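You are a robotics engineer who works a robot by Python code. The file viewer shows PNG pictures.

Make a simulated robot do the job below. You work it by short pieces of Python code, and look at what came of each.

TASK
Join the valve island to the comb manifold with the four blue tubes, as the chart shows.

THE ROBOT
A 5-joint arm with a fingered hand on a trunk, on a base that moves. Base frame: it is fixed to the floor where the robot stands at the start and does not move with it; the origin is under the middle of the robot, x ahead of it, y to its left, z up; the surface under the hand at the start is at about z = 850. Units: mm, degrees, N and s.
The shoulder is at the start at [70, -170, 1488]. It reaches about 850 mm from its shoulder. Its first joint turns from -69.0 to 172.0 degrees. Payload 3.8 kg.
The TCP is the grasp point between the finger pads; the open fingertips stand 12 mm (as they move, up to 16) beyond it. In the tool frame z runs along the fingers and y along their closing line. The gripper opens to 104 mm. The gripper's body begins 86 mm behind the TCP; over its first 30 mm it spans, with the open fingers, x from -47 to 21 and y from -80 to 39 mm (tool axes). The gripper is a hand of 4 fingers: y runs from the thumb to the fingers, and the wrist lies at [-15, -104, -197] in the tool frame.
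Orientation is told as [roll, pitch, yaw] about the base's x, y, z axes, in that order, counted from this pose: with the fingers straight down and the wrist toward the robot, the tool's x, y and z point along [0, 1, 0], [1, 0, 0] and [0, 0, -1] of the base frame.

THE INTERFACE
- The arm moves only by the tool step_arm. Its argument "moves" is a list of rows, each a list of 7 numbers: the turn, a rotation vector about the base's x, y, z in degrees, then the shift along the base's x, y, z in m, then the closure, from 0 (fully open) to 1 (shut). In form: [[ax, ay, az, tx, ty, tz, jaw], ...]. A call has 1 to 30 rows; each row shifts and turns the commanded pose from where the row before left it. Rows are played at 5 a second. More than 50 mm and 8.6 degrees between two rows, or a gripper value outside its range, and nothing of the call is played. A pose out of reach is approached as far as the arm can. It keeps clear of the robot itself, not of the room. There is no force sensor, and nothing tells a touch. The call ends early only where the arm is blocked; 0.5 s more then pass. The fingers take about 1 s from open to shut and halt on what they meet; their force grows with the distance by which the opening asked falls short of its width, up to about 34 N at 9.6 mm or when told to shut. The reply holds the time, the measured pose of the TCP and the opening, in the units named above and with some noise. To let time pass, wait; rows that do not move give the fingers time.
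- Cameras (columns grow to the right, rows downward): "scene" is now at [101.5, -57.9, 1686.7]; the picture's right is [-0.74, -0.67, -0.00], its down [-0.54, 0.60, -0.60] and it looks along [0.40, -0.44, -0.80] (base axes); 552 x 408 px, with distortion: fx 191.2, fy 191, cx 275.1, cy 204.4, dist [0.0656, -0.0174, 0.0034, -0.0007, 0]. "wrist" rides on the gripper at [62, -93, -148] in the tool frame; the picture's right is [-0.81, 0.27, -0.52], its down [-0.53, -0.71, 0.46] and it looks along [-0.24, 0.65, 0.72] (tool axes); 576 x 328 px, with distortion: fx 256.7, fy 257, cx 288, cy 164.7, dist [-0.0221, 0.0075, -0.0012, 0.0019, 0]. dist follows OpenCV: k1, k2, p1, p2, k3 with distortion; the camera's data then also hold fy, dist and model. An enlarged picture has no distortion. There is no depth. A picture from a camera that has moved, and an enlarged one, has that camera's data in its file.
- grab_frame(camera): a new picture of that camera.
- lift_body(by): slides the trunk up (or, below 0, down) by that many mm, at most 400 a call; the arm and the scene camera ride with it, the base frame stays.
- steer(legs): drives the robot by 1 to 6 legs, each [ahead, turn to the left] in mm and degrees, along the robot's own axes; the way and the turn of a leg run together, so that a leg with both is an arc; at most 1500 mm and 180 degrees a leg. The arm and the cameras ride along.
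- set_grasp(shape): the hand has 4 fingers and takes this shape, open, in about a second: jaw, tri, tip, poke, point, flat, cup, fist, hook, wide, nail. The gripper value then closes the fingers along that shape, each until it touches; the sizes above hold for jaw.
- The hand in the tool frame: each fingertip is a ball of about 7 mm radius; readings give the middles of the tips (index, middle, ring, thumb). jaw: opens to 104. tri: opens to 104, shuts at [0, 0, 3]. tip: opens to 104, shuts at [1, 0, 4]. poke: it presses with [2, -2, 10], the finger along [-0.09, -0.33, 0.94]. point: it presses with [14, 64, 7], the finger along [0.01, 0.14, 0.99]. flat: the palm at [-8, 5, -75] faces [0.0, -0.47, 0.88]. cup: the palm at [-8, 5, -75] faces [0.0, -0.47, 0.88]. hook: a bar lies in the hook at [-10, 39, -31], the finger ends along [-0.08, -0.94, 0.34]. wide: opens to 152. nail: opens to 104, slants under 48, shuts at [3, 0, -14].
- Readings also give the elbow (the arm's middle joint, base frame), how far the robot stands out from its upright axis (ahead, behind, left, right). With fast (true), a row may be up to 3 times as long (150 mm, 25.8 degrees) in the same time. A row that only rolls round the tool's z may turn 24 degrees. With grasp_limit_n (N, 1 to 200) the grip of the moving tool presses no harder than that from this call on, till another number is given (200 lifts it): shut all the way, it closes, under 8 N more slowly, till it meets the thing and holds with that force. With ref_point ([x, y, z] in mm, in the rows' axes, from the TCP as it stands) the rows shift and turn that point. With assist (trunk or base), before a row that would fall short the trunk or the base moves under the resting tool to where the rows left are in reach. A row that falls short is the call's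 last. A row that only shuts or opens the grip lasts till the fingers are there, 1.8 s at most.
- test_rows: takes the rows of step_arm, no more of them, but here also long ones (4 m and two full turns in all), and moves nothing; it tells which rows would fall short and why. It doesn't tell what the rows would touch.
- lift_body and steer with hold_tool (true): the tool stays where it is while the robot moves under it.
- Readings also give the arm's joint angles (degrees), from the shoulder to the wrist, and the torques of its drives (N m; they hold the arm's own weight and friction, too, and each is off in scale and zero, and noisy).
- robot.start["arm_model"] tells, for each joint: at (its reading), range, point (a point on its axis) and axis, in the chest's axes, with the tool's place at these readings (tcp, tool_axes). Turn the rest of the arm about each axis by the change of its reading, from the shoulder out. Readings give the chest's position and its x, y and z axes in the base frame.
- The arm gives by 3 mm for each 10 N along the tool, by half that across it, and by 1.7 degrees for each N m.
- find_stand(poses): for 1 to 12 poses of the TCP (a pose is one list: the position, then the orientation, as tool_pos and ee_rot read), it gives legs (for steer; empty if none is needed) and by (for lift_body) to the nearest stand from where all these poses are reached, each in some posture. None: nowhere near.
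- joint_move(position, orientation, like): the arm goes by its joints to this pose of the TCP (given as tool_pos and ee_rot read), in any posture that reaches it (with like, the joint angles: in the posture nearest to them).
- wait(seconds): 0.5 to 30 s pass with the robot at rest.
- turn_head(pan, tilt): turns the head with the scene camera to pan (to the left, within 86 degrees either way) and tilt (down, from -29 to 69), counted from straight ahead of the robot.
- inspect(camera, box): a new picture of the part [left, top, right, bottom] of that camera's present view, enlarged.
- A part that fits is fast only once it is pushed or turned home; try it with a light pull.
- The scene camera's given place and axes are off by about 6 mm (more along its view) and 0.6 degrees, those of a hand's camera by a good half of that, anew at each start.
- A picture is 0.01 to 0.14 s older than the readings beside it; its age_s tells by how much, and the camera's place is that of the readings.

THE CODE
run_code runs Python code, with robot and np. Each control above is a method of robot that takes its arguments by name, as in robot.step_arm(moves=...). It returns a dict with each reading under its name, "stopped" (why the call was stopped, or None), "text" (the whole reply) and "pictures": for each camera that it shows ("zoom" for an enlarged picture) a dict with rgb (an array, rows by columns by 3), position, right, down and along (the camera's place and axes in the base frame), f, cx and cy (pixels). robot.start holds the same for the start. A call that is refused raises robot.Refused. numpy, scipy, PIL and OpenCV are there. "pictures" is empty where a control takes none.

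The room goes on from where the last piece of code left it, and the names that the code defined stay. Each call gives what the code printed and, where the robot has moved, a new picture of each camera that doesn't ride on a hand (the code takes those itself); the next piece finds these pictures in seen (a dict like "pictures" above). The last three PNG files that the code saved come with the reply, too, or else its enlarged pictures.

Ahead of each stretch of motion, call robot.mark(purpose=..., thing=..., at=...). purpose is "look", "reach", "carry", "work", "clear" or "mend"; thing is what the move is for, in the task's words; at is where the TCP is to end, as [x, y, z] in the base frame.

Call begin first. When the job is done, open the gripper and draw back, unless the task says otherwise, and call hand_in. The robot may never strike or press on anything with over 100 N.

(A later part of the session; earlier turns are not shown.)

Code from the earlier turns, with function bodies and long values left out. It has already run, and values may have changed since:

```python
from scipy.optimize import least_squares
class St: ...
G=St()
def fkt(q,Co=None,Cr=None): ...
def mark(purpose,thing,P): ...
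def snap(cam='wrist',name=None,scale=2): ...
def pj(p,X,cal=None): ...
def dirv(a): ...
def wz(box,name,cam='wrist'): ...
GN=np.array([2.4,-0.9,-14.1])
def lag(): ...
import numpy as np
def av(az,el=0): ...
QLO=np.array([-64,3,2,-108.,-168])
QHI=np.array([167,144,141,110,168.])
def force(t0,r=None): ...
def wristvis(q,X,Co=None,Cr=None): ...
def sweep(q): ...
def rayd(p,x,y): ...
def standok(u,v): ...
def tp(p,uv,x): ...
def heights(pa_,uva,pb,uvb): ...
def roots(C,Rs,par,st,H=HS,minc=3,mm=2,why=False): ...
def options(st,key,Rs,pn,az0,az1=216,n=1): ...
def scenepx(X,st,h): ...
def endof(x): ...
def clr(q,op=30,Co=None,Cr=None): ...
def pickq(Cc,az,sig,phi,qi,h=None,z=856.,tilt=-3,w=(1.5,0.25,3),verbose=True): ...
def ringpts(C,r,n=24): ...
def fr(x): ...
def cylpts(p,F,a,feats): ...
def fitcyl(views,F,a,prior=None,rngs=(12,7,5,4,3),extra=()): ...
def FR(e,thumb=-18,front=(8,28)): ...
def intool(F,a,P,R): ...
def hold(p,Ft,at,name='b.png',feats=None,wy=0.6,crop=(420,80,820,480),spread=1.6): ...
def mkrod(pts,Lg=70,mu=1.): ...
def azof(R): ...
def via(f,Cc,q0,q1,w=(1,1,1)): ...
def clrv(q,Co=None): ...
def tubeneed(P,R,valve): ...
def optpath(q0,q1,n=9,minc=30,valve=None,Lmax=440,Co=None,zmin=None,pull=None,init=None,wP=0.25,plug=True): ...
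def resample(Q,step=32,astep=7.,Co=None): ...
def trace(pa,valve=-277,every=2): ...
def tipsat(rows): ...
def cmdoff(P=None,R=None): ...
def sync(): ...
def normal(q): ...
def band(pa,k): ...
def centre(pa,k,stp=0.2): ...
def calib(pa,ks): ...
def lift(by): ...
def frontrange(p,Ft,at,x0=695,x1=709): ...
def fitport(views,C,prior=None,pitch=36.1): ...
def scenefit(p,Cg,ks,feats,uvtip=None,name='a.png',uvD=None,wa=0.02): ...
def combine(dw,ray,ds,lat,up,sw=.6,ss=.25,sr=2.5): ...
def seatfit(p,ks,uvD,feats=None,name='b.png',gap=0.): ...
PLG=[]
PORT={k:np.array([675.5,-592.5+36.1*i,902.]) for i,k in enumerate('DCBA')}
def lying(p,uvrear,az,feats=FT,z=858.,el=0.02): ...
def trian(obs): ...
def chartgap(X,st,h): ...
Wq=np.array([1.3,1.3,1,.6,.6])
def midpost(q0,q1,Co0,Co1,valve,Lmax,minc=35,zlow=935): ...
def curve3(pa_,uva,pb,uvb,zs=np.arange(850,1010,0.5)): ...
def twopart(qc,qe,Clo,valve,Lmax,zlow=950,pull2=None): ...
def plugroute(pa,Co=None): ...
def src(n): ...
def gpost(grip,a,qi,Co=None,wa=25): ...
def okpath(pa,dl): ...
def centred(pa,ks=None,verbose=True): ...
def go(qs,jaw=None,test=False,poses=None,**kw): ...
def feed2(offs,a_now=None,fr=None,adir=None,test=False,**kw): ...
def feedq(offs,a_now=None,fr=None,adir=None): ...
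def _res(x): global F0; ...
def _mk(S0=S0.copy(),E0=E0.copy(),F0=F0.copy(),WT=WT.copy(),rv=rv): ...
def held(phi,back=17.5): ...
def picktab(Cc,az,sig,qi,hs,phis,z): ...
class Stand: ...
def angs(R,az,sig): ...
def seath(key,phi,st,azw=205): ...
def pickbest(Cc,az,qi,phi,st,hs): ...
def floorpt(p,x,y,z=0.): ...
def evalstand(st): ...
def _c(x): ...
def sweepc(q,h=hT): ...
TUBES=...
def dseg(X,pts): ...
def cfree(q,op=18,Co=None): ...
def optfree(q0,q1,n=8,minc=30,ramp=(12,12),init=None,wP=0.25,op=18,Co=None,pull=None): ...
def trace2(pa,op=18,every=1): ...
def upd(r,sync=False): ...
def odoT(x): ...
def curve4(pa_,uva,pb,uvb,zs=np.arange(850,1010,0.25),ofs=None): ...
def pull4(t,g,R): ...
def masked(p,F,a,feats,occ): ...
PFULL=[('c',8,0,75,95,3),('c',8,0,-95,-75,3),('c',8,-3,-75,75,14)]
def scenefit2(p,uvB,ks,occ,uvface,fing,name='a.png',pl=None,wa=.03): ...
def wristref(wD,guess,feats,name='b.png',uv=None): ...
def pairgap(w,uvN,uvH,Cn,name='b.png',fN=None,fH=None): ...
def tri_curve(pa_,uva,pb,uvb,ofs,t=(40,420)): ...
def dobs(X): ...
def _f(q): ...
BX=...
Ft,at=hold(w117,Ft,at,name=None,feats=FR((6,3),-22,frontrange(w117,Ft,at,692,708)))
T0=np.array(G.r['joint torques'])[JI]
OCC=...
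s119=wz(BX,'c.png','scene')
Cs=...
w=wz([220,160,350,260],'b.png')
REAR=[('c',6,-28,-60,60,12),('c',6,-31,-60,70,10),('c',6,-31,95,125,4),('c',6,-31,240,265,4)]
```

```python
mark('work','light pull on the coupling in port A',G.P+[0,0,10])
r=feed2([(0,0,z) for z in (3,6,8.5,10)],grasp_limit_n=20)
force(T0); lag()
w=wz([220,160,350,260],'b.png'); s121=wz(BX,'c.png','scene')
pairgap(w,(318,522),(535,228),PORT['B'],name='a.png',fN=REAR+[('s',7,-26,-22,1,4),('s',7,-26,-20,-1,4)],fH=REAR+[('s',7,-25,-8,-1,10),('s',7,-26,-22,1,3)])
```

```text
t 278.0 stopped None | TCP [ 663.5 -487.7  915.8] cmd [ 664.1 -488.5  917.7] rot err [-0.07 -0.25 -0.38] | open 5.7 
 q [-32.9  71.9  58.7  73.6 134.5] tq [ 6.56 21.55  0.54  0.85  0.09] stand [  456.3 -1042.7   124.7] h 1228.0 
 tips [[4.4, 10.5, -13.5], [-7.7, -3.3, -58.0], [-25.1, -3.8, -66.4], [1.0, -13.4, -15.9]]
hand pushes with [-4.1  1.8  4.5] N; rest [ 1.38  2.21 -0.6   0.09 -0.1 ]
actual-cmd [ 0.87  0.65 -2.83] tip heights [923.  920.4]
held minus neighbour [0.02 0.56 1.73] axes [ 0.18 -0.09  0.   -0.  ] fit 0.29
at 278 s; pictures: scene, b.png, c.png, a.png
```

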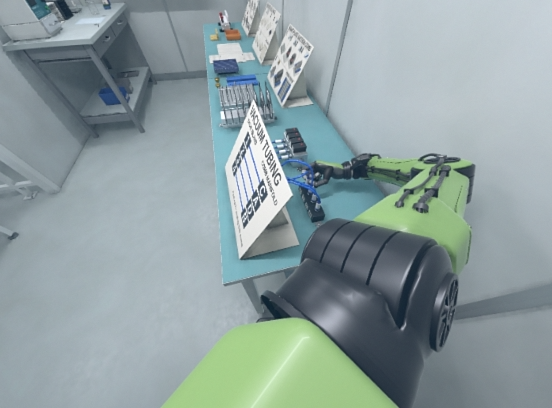

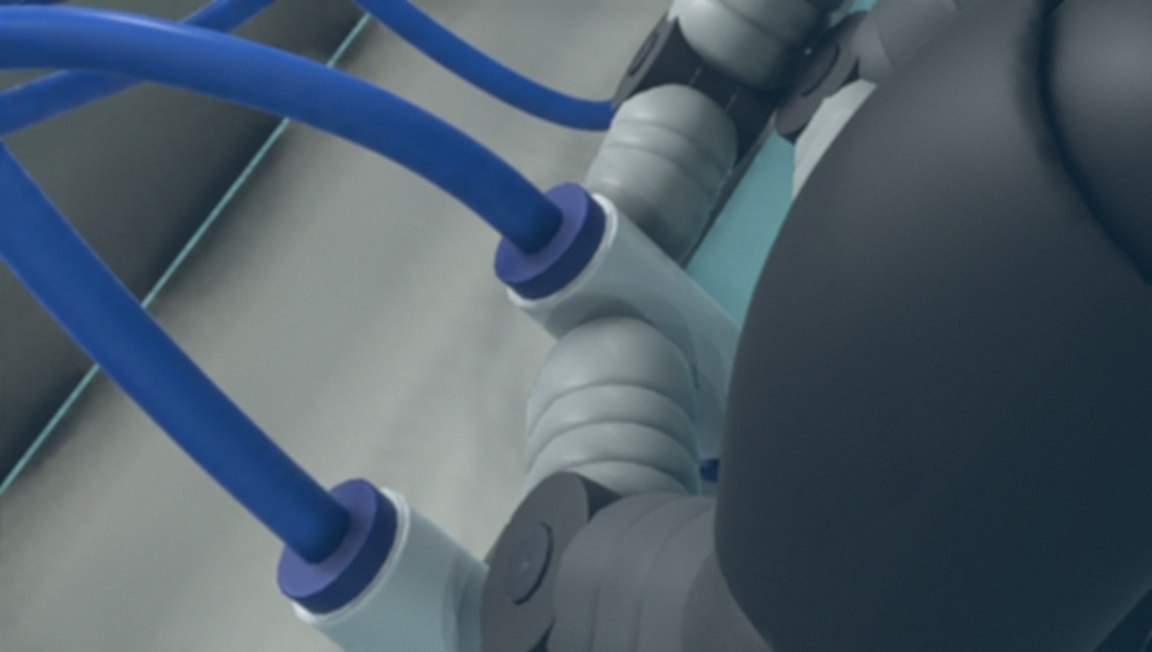

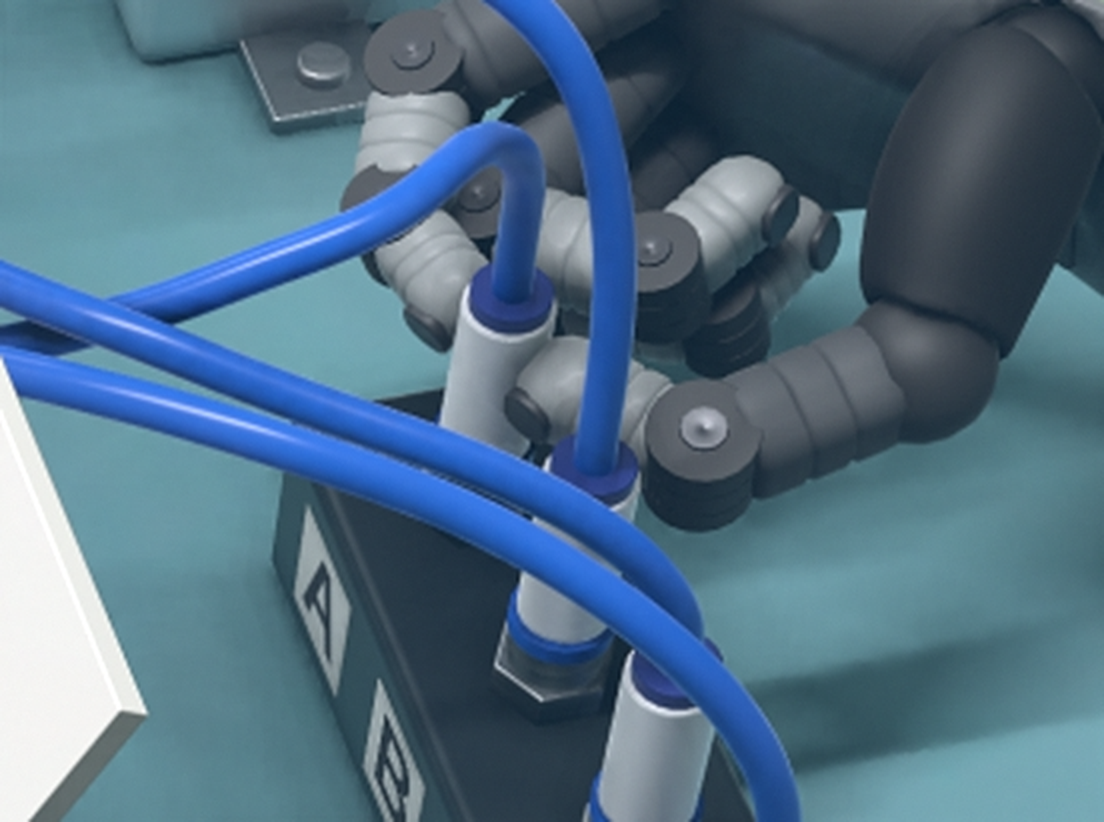

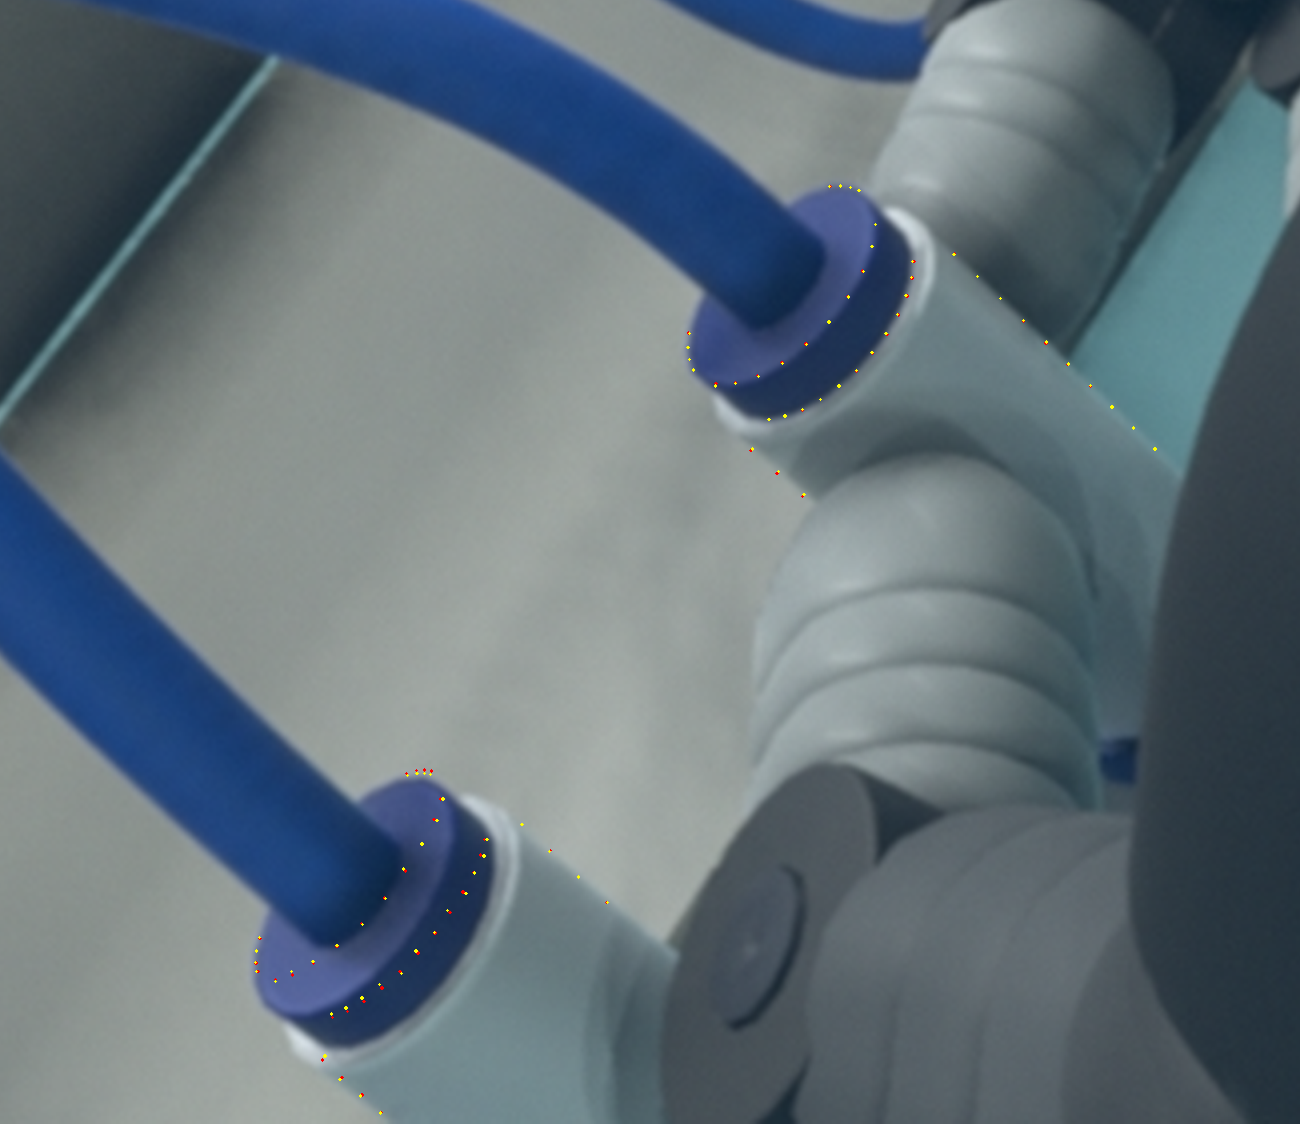

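```python
pairgap(w,(330,539),(543,232),PORT['B'],name='a.png',fN=REAR+[('s',7,-26,-22,1,4),('s',7,-26,-20,-1,4)],fH=REAR+[('s',7,-25,-8,-1,10),('s',7,-26,-22,1,3)])
PLG.append(PORT['A'].copy()); TUBES.append(np.array([(676,-484,930),(675,-485,955),(662,-490,972),(635,-490,965),(600,-470,935.)]))
back=dirv(azof(G.R)+180)
qrel=feedq([(0,0,-2.5)])[0]
qa=feedq([back*5+[0,0,-2],back*12+[0,0,0],back*20+[0,0,5]])
def _f(q):
    c,P,R=cfree(q,50); g=P+R@GN
    return np.r_[(q-qa[-1])*Wq*.5,np.maximum(np.where(np.arange(9)==3,45,85)-c,0)*3,(g-[775,-440,990])*.3]
qF=least_squares(_f,np.array([-42,88,62,45,115.]),bounds=(QLO+2,QHI-2)).x
Qr=optfree(qa[-1],qF,n=5,minc=28,ramp=(6,15),op=19); par=resample(Qr,28,7.0)[1:]; trace2(qa+par,19); print(cfree(qF,60)[0].round(0))
```

```text
held minus neighbour [-0.01 -0.03 -0.16] axes [-0.02 -0.02 -0.01  0.01] fit 0.13
[ 681. -482.  922.] [-32.  72.  58.  75. 135.] az 204 clear [136, 111, 402, 29, 39, 78, 15, 0, 90]
[ 687. -479.  924.] [-32.  72.  56.  75. 135.] az 203 clear [136, 110, 400, 23, 41, 77, 21, 1, 97]
[ 694. -476.  929.] [-32.  72.  54.  77. 136.] az 203 clear [135, 111, 397, 16, 46, 76, 30, 6, 104]
[ 693. -467.  941.] [-33.  76.  55.  76. 133.] az 205 clear [135, 108, 389, 19, 64, 66, 45, 7, 104]
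[ 692. -459.  952.] [-34.  80.  56.  76. 130.] az 208 clear [135, 107, 379, 23, 82, 60, 56, 14, 104]
[ 693. -452.  962.] [-36.  84.  56.  76. 126.] az 210 clear [135, 106, 369, 27, 98, 60, 66, 21, 106]
[ 696. -444.  973.] [-37.  88.  55.  76. 123.] az 213 clear [135, 107, 360, 30, 112, 62, 76, 32, 111]
[ 701. -436.  983.] [-39.  91.  53.  77. 119.] az 216 clear [135, 112, 351, 32, 126, 64, 87, 45, 117]
[ 707. -428.  993.] [-41.  95.  51.  78. 116.] az 220 clear [134, 119, 342, 34, 140, 67, 98, 60, 125]
[ 714. -419. 1003.] [-43.  98.  49.  80. 112.] az 224 clear [133, 126, 335, 38, 153, 72, 111, 71, 134]
[ 720. -412. 1011.] [-45. 101.  47.  81. 109.] az 228 clear [132, 131, 329, 41, 165, 79, 123, 80, 141]
[ 723. -408. 1016.] [-46. 103.  45.  82. 107.] az 231 clear [132, 134, 325, 43, 171, 83, 130, 85, 145]
[ 724. -406. 1018.] [-47. 103.  45.  83. 106.] az 232 clear [131, 135, 324, 44, 173, 85, 132, 87, 147]
[131. 128. 324.  44. 173.  85. 134.  84. 140.]
at 278 s; pictures: a.png
```

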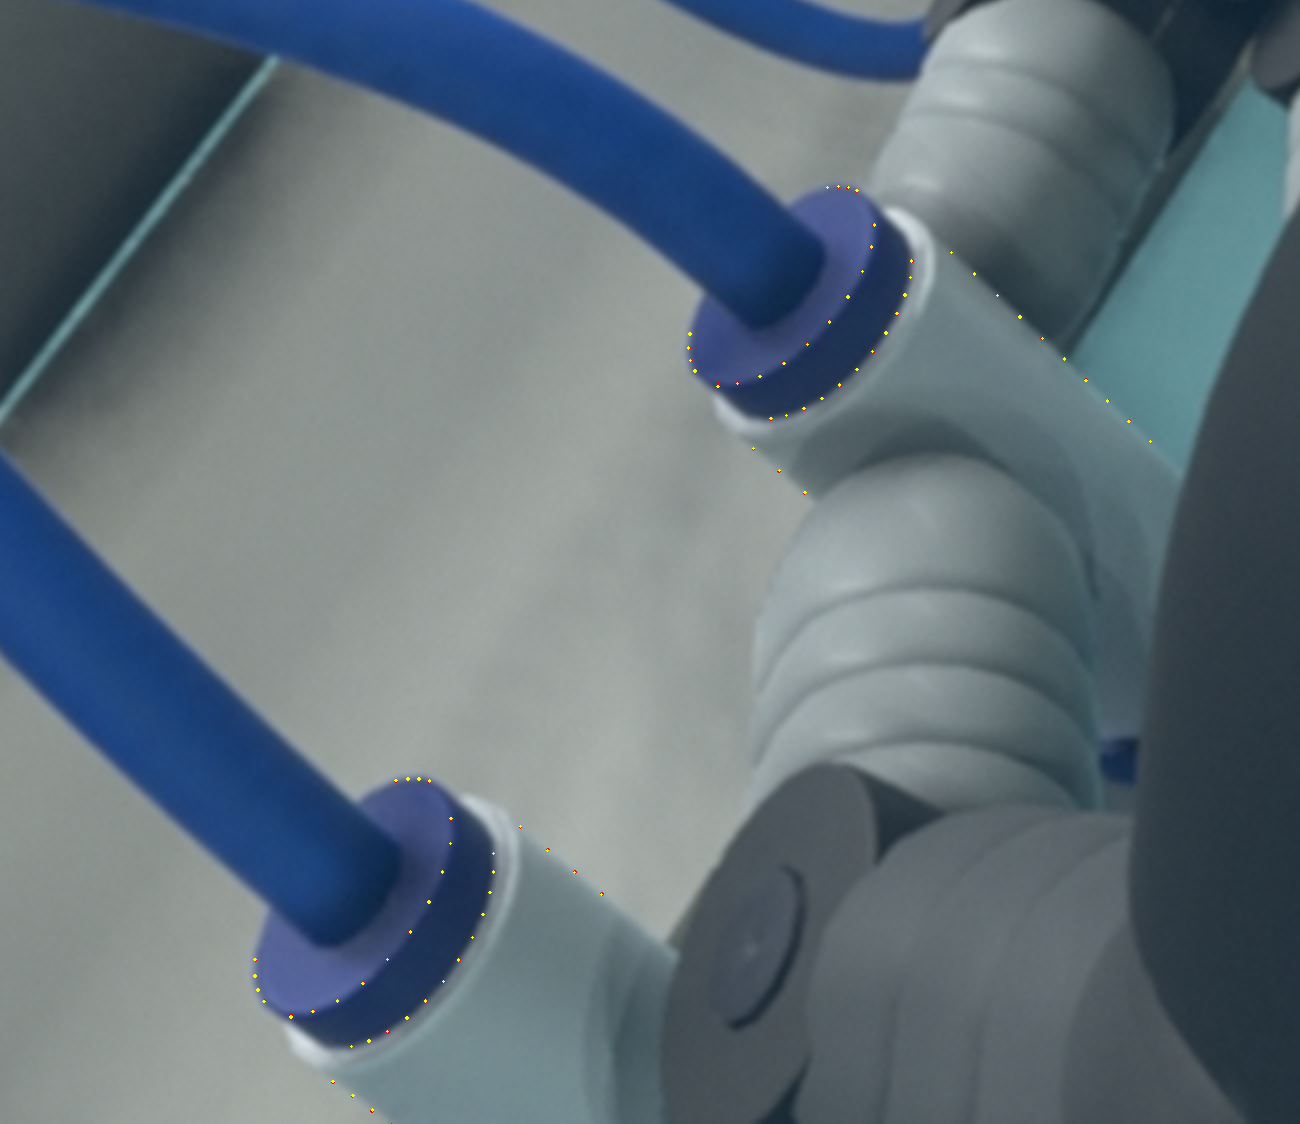

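```python
def _f(q):
    c,P,R=cfree(q,104); g=P+R@GN
    return np.r_[(q-qa[-1])*Wq*.4,np.maximum(np.where(np.arange(9)==3,50,105)-c,0)*3,(g-[750,-430,1050])*.3]
qF=least_squares(_f,qF,bounds=(QLO+4,QHI-4)).x
aw=G.R@at; g0=G.P+G.R@GN
qb=[gpost(fkt(qrel)[0]+fkt(qrel)[1]@GN+back*b_+[0,0,z_],av(azof(G.R)-180,e_),qrel,wa=60) for b_,z_,e_ in ((5,0.5,-89.5),(12,3,-87),(20,8,-83),(27,18,-79))]
Qr=optfree(qb[-1],qF,n=5,minc=30,ramp=(6,15),op=19); par=resample(Qr,30,7.0)[1:]
pa=[qrel,qrel]+qb+par; nO=6
jw=[1,0.83]+[0.83]*(len(pa)-2-nO)+list(np.linspace(0.83,0,nO+1)[1:])
for q,j in zip(pa[2:],jw[2:]):
    c,P,R=cfree(q,104*(1-j)); print((P+R@GN).round(0),q.round(0),round(j,2),c.round(0).astype(int).tolist())
ps=centred(pa,ks=sorted(set(list(range(0,len(pa),2))+[len(pa)-1])))
```

```text
[ 681. -482.  922.] [-33.  73.  58.  74. 134.] 0.83 [136, 111, 401, 29, 41, 78, 15, -1, 91]
[ 687. -479.  924.] [-34.  74.  58.  74. 133.] 0.83 [136, 110, 399, 25, 46, 76, 24, 1, 97]
[ 694. -476.  929.] [-36.  77.  57.  74. 131.] 0.83 [136, 111, 396, 20, 55, 72, 35, 6, 104]
[ 701. -473.  939.] [-39.  81.  56.  76. 130.] 0.83 [136, 113, 392, 18, 69, 70, 45, 12, 110]
[ 700. -460.  959.] [-39.  86.  55.  77. 127.] 0.83 [136, 113, 377, 24, 92, 64, 64, 21, 110]
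[ 700. -447.  979.] [-40.  90.  54.  78. 125.] 0.69 [135, 113, 361, 30, 116, 66, 83, 34, 110]
[ 701. -433.  999.] [-40.  94.  52.  80. 122.] 0.55 [134, 121, 346, 35, 142, 72, 104, 53, 115]
[ 704. -418. 1021.] [-41.  98.  49.  82. 119.] 0.41 [134, 132, 332, 40, 168, 83, 127, 69, 124]
[ 707. -406. 1040.] [-41. 102.  47.  83. 117.] 0.28 [133, 142, 322, 45, 190, 99, 148, 87, 135]
[ 709. -398. 1051.] [-42. 103.  45.  84. 115.] 0.14 [133, 149, 318, 48, 203, 107, 161, 99, 143]
[ 709. -396. 1055.] [-42. 104.  44.  84. 115.] 0.0 [132, 151, 316, 49, 207, 109, 166, 105, 146]
band centres [-0.35 -0.4  -0.25 -0.3  -0.55 -0.25 -0.2 ] widths [1.4 1.2 1.2 1.2 1.2 1.3 1.2]
at 278 s; pictures: scene
```

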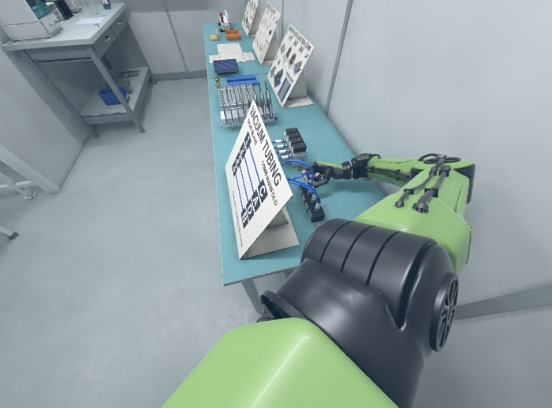

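```python
ps[1]=ps[0]
mark('clear','tube from valve 2, seated in port A',ps[-1][0])
r=go(pa,poses=ps,jaw=jw)
pF=snap('wrist','a.png'); sF1=wz([284,172,344,226],'b.png','scene'); sF2=wz([262,120,322,165],'c.png','scene')
```

```text
t 281.6 stopped None | TCP [ 704.7 -399.3 1042.3] cmd [ 703.9 -399.9 1042. ] rot err [ 0.44 -0.15 -0.4 ] | open 96.7 
 q [-41.7 103.9  44.   83.8 114.5] tq [ 9.32 16.78 -3.48  0.18  0.01] stand [  456.4 -1043.6   124.7] h 1228.0 
 tips [[0.0, 56.3, 2.7], [-8.5, -3.4, -47.3], [-24.8, -7.4, -56.2], [0.0, -57.2, 2.2]]
at 284 s; pictures: scene, a.png, b.png, c.png
```

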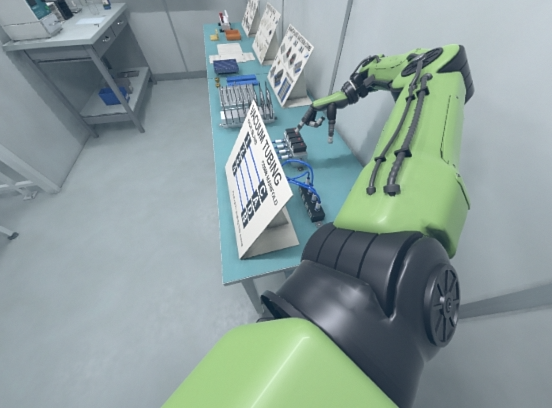

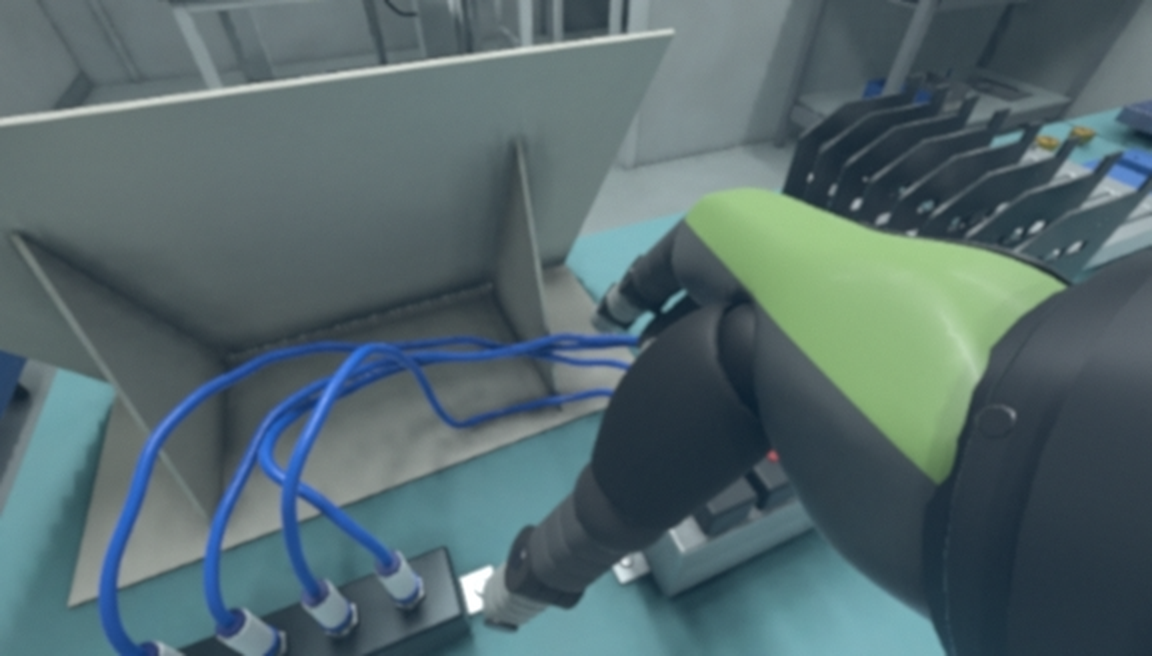

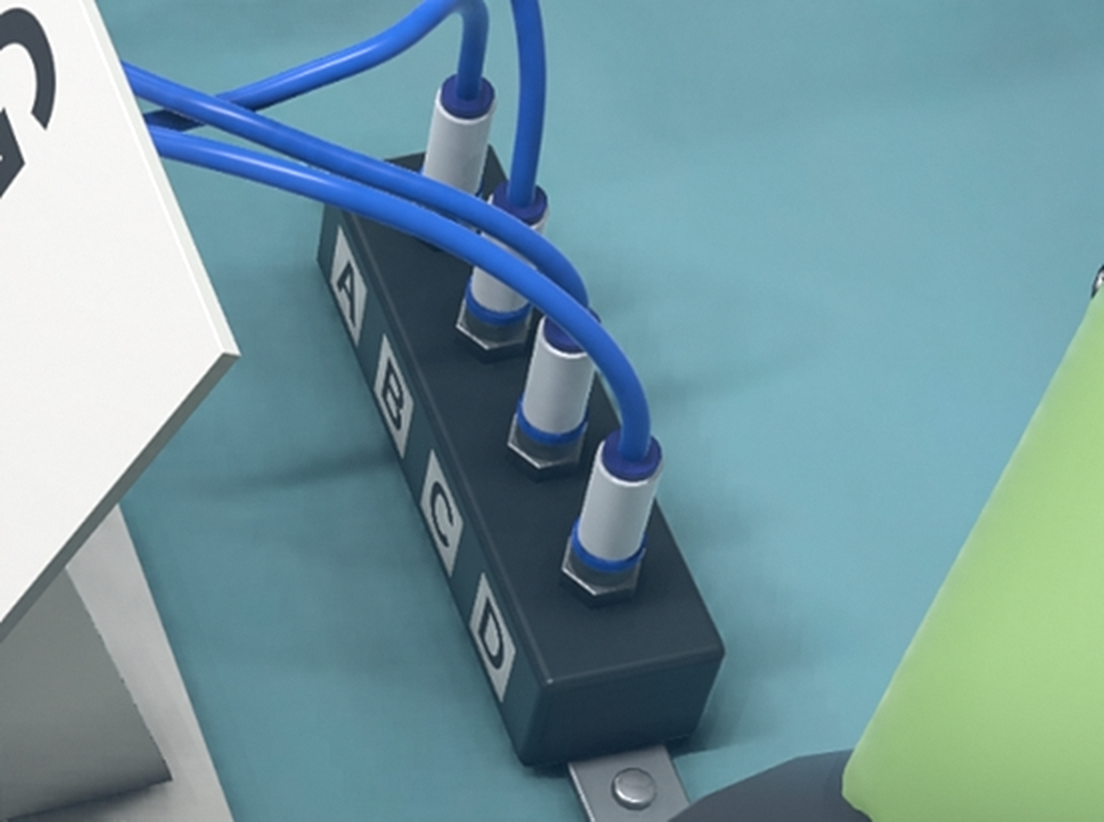

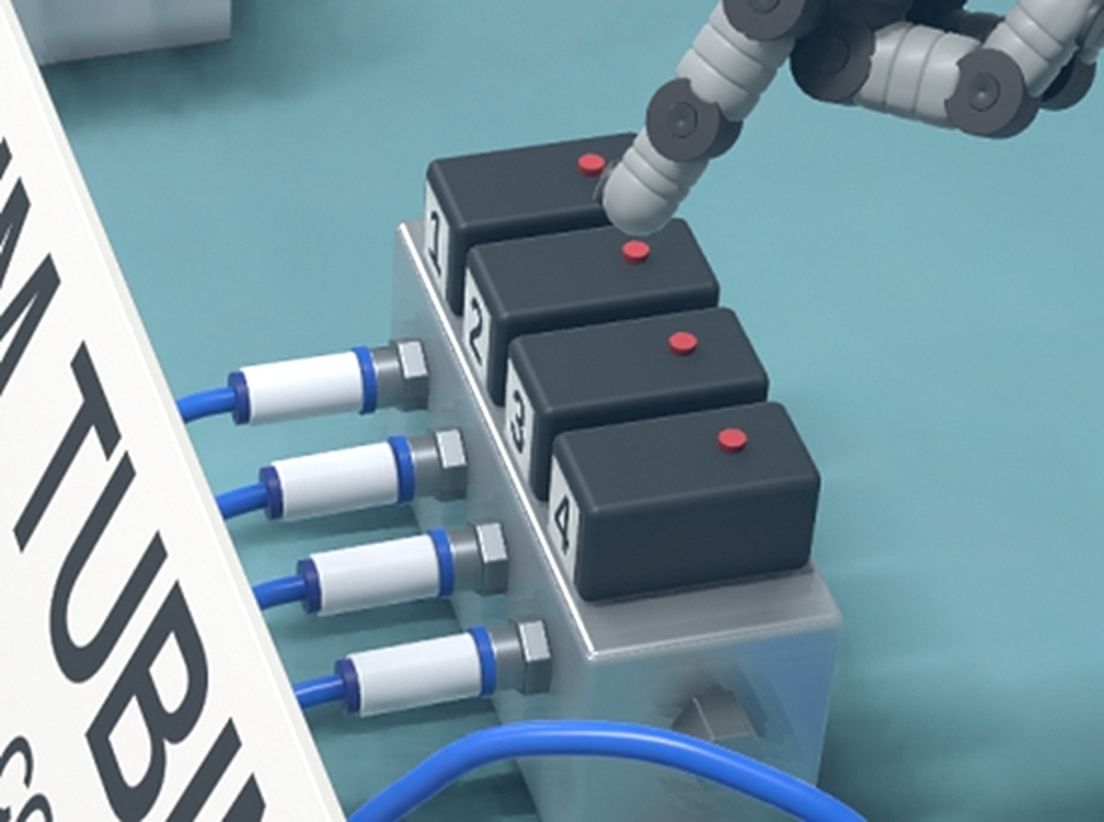

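```python
from PIL import Image
r = robot.grab_frame(camera="scene")
p = r["pictures"]["scene"]
Image.fromarray(np.asarray(p["rgb"]).astype(np.uint8)).resize((1104,816), Image.LANCZOS).save("final_scene.png")
r2 = robot.grab_frame(camera="wrist")
p2 = r2["pictures"]["wrist"]
Image.fromarray(np.asarray(p2["rgb"]).astype(np.uint8)).resize((1152,656), Image.LANCZOS).save("final_wrist.png")
print(r["text"][:900])
```

```text
taken
at 286 s; pictures: final_scene.png, final_wrist.png
```

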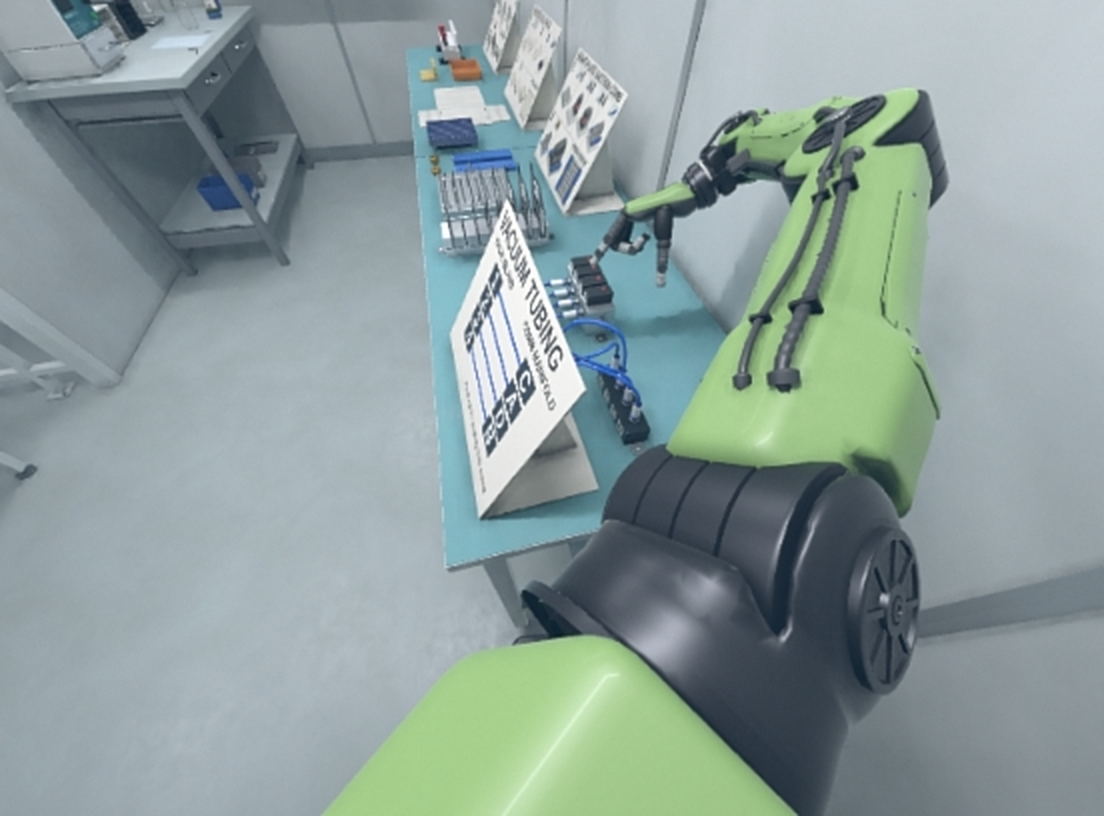

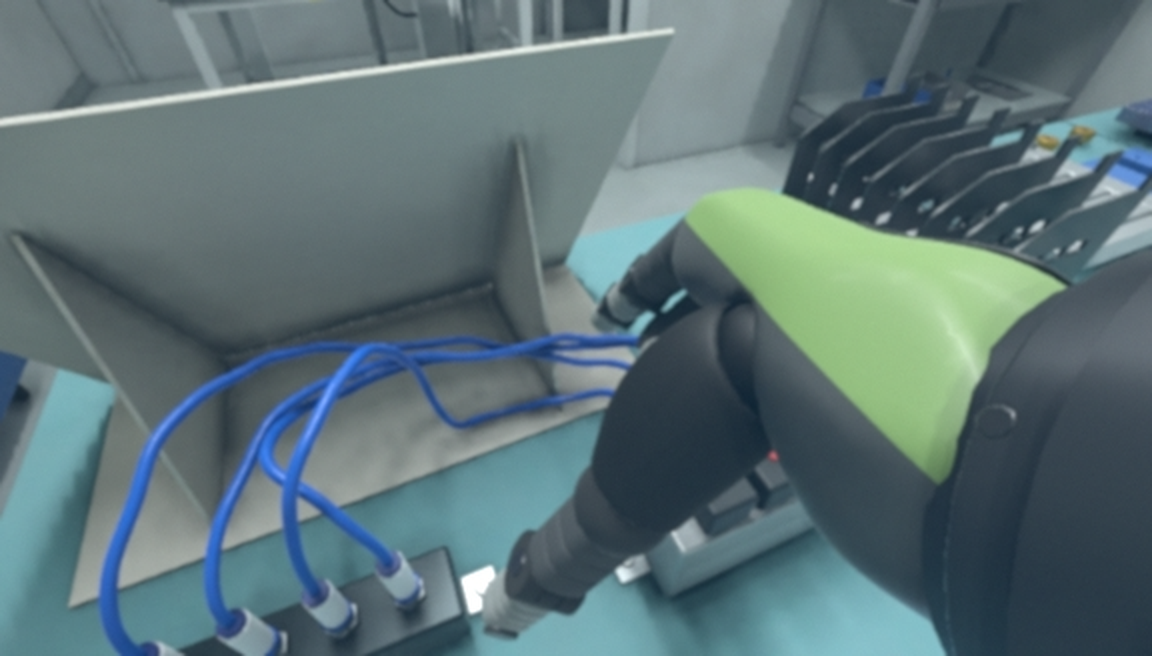

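Request:
hand_in()

```text
Handed in.
```

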